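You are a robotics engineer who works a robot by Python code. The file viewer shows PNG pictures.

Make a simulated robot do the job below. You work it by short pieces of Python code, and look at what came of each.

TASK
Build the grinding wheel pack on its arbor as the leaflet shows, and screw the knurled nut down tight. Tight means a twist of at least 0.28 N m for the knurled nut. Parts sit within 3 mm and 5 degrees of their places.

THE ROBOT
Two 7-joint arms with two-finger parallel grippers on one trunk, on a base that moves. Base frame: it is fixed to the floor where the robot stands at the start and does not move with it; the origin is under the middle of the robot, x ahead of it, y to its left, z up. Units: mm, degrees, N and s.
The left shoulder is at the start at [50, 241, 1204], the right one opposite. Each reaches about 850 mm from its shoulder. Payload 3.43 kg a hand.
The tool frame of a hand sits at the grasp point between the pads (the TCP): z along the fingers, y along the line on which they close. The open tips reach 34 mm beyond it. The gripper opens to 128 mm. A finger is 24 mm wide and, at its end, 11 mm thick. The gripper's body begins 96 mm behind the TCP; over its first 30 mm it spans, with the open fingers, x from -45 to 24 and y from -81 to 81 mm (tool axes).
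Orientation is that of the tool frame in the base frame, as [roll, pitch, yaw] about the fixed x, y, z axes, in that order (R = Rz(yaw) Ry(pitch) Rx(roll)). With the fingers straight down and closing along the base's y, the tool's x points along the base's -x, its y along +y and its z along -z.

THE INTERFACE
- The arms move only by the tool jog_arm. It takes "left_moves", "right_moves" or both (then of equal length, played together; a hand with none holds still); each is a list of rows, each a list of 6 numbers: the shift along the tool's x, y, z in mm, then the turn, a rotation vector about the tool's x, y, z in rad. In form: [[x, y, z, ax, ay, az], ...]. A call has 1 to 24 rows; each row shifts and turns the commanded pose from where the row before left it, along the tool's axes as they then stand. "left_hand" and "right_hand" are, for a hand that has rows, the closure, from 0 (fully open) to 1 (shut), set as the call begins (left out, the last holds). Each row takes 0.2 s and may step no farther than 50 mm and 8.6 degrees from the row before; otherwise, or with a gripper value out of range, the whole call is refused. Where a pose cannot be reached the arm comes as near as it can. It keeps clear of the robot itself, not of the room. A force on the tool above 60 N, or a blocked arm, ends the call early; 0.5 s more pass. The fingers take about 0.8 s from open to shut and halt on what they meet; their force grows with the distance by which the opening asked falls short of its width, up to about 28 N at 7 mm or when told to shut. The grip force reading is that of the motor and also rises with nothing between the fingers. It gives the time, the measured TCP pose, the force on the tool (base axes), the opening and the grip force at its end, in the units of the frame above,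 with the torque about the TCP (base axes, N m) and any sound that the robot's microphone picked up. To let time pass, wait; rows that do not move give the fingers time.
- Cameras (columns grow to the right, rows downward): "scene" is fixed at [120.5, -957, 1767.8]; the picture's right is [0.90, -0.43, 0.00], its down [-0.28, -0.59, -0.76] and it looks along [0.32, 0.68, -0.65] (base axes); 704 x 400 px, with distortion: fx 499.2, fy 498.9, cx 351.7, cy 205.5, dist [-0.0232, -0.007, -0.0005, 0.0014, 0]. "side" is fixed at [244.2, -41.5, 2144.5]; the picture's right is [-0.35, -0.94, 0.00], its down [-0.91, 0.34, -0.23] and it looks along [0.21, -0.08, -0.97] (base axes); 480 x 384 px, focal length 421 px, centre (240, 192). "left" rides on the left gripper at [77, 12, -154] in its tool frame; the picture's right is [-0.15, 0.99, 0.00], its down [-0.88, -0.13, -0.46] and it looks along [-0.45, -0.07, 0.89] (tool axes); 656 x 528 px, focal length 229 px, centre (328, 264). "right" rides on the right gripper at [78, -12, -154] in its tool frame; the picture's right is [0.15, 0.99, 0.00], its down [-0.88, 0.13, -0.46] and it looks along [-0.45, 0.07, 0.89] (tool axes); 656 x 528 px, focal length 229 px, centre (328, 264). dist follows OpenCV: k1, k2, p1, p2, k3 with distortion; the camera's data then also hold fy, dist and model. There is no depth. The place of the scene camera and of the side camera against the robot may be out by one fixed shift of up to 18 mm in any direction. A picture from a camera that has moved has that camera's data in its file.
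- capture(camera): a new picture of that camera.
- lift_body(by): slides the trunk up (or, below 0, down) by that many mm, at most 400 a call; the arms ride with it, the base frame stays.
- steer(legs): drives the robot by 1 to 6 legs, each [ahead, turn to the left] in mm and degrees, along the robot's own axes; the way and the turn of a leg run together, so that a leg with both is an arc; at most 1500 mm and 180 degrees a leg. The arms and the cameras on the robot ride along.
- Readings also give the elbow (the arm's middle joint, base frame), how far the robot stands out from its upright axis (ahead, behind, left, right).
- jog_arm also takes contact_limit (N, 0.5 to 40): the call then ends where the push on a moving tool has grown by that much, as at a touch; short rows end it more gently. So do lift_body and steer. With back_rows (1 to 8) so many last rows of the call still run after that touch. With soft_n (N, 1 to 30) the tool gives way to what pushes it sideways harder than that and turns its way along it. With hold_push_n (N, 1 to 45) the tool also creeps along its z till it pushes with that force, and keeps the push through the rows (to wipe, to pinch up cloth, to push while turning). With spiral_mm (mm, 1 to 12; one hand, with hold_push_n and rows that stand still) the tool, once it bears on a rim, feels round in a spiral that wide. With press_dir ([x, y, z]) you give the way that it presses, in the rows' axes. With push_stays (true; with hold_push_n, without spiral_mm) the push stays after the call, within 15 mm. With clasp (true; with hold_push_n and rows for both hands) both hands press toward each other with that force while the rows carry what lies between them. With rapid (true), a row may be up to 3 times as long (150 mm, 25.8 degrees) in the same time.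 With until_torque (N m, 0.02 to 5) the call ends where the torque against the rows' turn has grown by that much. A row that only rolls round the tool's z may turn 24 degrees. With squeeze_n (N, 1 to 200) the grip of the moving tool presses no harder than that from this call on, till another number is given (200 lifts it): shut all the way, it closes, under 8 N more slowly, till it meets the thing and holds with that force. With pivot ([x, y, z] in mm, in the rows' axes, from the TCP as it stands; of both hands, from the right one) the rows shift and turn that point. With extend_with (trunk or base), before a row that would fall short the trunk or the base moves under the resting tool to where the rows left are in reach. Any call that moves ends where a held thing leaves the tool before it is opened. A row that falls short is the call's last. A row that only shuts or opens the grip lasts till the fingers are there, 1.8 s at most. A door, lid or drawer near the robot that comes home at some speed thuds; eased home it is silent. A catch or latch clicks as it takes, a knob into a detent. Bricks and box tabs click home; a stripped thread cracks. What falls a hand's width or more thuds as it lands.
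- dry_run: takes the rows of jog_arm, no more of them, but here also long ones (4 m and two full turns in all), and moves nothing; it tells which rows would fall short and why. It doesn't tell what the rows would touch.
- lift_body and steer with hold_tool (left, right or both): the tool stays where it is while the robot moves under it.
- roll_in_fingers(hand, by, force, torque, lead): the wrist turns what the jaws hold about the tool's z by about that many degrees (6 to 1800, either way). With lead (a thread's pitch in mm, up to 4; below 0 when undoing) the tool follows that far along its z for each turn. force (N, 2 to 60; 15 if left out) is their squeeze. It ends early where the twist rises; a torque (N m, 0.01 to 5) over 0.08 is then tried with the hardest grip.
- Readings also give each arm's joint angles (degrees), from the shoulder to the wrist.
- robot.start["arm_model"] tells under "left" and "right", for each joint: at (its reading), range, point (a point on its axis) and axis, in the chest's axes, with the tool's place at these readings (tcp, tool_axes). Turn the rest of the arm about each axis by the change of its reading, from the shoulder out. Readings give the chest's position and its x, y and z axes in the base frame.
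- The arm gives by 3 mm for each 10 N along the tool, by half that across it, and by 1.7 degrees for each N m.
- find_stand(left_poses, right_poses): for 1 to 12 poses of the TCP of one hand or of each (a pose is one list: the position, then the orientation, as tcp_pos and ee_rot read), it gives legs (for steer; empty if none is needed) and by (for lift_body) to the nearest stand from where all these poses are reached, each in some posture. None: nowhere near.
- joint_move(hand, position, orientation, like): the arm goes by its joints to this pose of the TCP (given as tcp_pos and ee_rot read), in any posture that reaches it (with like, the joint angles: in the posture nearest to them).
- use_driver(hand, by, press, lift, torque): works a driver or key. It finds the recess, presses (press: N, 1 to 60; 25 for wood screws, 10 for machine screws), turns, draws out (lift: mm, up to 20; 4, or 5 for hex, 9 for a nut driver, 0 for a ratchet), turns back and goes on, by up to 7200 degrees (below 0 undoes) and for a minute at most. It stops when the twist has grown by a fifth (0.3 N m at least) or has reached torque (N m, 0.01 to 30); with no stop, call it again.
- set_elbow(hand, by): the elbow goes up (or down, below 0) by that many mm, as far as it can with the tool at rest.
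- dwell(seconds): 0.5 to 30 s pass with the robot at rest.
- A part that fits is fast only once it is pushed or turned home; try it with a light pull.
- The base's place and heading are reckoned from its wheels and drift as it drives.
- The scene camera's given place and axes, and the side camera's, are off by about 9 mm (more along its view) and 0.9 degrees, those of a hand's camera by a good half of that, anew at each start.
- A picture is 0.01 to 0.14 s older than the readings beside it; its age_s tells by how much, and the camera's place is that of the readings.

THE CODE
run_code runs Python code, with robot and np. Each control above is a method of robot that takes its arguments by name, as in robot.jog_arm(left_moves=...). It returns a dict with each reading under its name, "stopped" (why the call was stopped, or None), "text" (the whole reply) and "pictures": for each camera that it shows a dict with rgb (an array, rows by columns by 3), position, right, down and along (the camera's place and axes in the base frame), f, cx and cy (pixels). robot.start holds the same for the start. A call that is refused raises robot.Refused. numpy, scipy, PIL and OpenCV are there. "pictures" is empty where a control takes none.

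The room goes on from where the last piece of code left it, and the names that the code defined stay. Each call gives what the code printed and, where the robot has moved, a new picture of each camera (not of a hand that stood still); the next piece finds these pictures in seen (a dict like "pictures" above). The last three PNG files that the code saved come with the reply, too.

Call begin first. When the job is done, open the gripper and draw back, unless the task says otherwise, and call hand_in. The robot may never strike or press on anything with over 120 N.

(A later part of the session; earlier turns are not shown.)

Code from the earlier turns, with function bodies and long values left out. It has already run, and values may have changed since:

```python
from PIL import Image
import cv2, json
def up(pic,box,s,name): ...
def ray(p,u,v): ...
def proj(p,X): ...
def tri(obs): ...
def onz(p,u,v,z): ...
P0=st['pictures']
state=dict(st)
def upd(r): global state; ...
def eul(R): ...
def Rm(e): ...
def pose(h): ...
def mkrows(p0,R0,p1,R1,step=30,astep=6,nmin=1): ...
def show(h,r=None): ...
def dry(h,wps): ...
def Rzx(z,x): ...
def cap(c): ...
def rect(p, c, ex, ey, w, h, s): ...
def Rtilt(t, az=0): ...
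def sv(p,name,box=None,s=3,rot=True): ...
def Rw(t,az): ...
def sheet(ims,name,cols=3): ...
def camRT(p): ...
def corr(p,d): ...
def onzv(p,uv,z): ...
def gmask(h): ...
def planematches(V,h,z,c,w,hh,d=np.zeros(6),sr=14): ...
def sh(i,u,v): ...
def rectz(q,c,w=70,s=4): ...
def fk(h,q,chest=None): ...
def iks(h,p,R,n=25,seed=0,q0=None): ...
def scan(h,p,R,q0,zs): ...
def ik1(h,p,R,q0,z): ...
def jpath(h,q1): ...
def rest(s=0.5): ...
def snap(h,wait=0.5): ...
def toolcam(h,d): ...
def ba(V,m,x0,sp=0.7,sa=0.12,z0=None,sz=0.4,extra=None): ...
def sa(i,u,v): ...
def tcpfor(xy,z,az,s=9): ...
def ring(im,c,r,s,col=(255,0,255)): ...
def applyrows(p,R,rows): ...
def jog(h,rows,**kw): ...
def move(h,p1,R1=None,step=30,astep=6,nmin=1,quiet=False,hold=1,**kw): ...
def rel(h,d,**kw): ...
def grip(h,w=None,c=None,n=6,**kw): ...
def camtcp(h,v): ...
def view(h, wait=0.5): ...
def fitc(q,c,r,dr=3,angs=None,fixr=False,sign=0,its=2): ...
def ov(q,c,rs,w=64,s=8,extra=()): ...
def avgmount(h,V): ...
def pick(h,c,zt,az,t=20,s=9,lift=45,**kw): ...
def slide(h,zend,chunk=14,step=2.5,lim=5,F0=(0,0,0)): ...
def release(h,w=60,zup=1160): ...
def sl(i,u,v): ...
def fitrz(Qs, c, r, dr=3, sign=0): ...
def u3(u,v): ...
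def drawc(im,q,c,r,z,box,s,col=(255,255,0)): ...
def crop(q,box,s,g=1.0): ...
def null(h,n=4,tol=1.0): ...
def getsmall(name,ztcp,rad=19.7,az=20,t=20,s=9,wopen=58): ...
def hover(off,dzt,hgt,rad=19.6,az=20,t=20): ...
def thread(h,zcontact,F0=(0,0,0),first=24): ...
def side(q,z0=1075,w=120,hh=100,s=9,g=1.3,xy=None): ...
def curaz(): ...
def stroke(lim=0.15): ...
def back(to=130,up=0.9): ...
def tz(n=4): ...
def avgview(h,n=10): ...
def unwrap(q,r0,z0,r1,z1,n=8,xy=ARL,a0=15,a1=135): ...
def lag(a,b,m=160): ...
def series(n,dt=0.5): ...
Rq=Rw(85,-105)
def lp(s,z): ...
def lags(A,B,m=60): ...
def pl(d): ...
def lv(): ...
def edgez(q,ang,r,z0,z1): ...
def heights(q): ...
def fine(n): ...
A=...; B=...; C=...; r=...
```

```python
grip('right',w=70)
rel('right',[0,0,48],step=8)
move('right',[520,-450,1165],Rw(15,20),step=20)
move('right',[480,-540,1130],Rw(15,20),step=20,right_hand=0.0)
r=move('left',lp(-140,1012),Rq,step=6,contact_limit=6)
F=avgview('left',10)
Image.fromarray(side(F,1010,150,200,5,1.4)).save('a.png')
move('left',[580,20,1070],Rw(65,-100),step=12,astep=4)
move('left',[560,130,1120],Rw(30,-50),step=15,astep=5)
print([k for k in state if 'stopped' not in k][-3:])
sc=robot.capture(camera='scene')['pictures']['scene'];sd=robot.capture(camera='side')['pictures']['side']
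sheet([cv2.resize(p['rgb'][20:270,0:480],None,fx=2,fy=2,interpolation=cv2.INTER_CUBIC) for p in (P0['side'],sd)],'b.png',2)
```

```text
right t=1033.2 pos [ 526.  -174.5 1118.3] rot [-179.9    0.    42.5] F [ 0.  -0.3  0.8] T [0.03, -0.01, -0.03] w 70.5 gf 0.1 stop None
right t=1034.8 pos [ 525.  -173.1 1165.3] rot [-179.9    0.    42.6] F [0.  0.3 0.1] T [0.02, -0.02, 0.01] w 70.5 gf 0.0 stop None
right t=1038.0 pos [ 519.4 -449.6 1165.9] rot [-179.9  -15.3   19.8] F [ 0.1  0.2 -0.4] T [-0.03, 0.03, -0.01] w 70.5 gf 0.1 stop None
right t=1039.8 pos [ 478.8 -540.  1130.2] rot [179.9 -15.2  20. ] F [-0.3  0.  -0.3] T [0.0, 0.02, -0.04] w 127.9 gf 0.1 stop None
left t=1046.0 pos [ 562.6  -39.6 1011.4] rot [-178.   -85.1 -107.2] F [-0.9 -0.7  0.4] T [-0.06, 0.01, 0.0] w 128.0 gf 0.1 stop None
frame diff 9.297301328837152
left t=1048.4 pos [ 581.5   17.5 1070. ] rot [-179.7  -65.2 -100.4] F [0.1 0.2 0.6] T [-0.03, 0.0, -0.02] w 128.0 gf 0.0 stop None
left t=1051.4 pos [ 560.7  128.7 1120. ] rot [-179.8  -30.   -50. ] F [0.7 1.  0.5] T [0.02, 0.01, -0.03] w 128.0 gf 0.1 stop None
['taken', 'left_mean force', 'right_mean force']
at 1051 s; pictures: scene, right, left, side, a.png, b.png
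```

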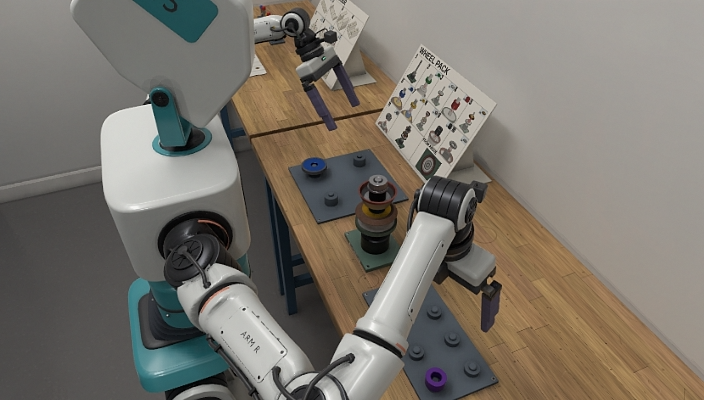

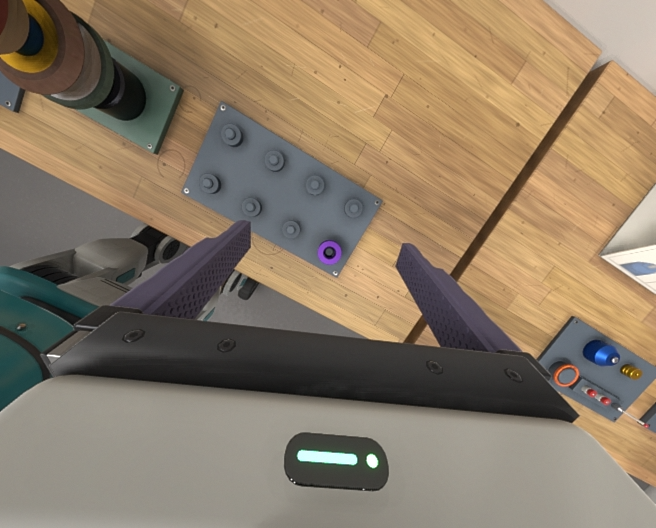

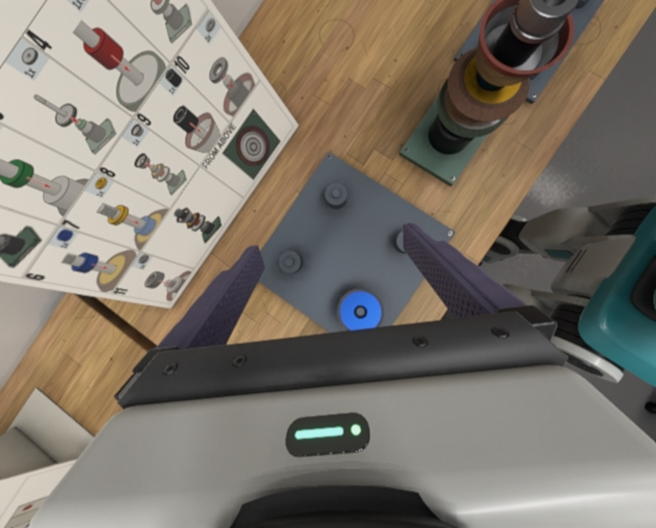

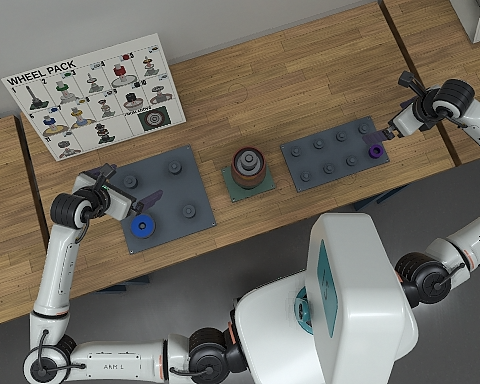

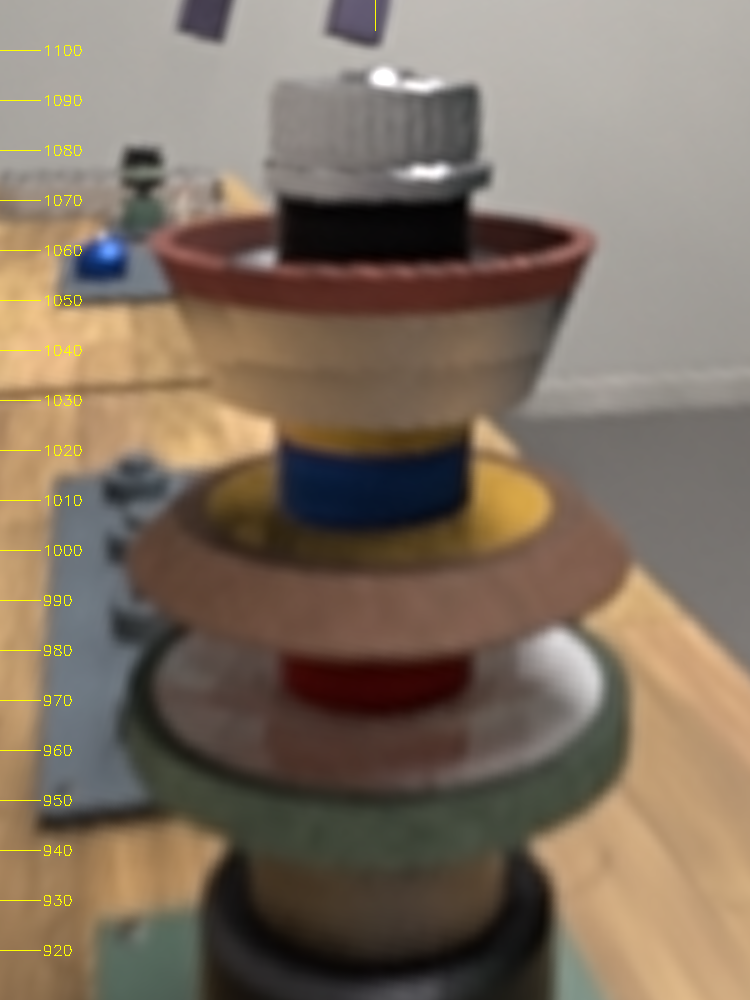

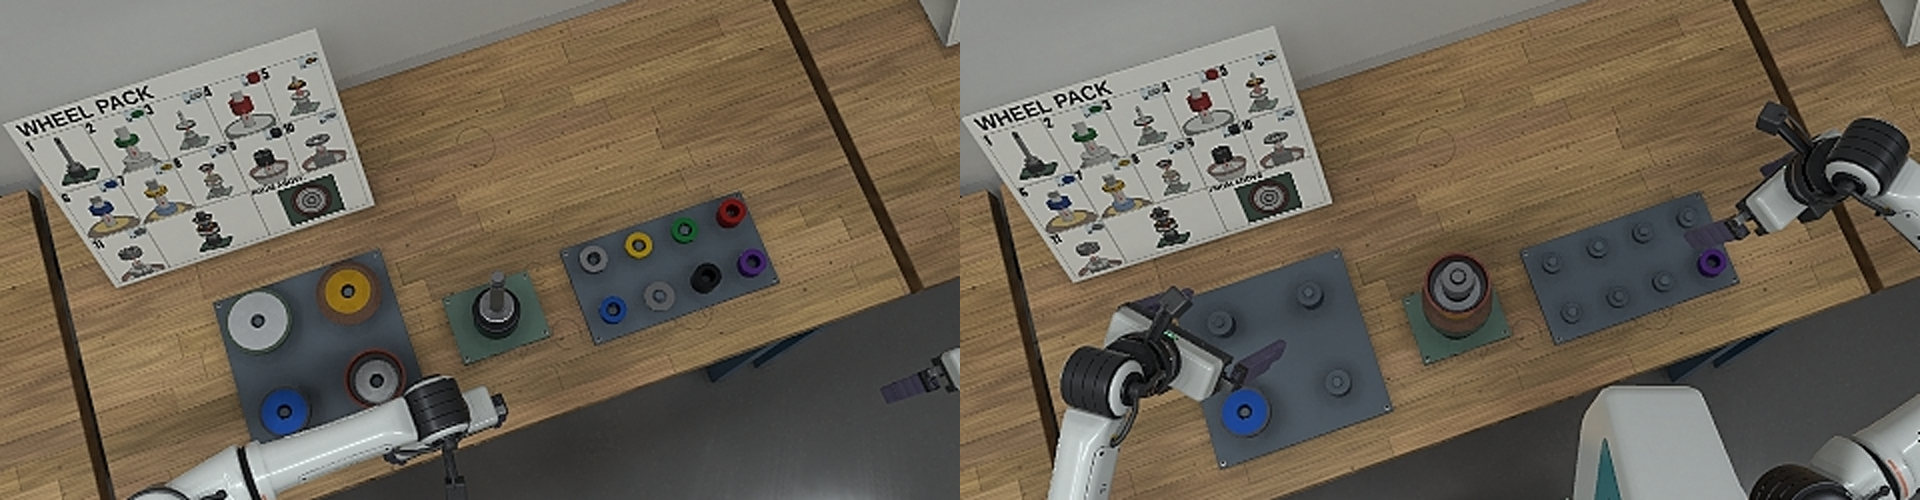

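```python
def shift(a,b,x,y,k=14,s=8):
    A_=cv2.resize(a['rgb'].astype(np.float32).mean(2),None,fx=4,fy=4,interpolation=cv2.INTER_CUBIC);B_=cv2.resize(b['rgb'].astype(np.float32).mean(2),None,fx=4,fy=4,interpolation=cv2.INTER_CUBIC)
    cc=cv2.matchTemplate(B_[4*(y-k-s):4*(y+k+s),4*(x-k-s):4*(x+k+s)],A_[4*(y-k):4*(y+k),4*(x-k):4*(x+k)],cv2.TM_CCOEFF_NORMED)
    _,m,_,(i,j)=cv2.minMaxLoc(cc);dx,dy=i/4-s,j/4-s
    return round(m,2),onz(a,x+dx,y+dy,950)-onz(a,x,y,950)
for nm,xy in {'leaflet left':(40,105),'leaflet right':(153,118),'small tray':(292,160),'arbor plate':(236,196),'spare wheel':(142,226)}.items():print(nm,*shift(P0['side'],sd,*xy,k=14 if 'leaf' in nm else 6))
```

```text
leaflet left 0.96 [9.9 0.6 0. ]
leaflet right 0.88 [5.2 2.3 0. ]
small tray 0.84 [ 0.7 -0.3  0. ]
arbor plate 0.87 [0. 0. 0.]
spare wheel 0.94 [0. 0. 0.]
at 1051 s; pictures: none, as the robot has not moved
```

Request:
hand_in()

```text
Handed in.
```

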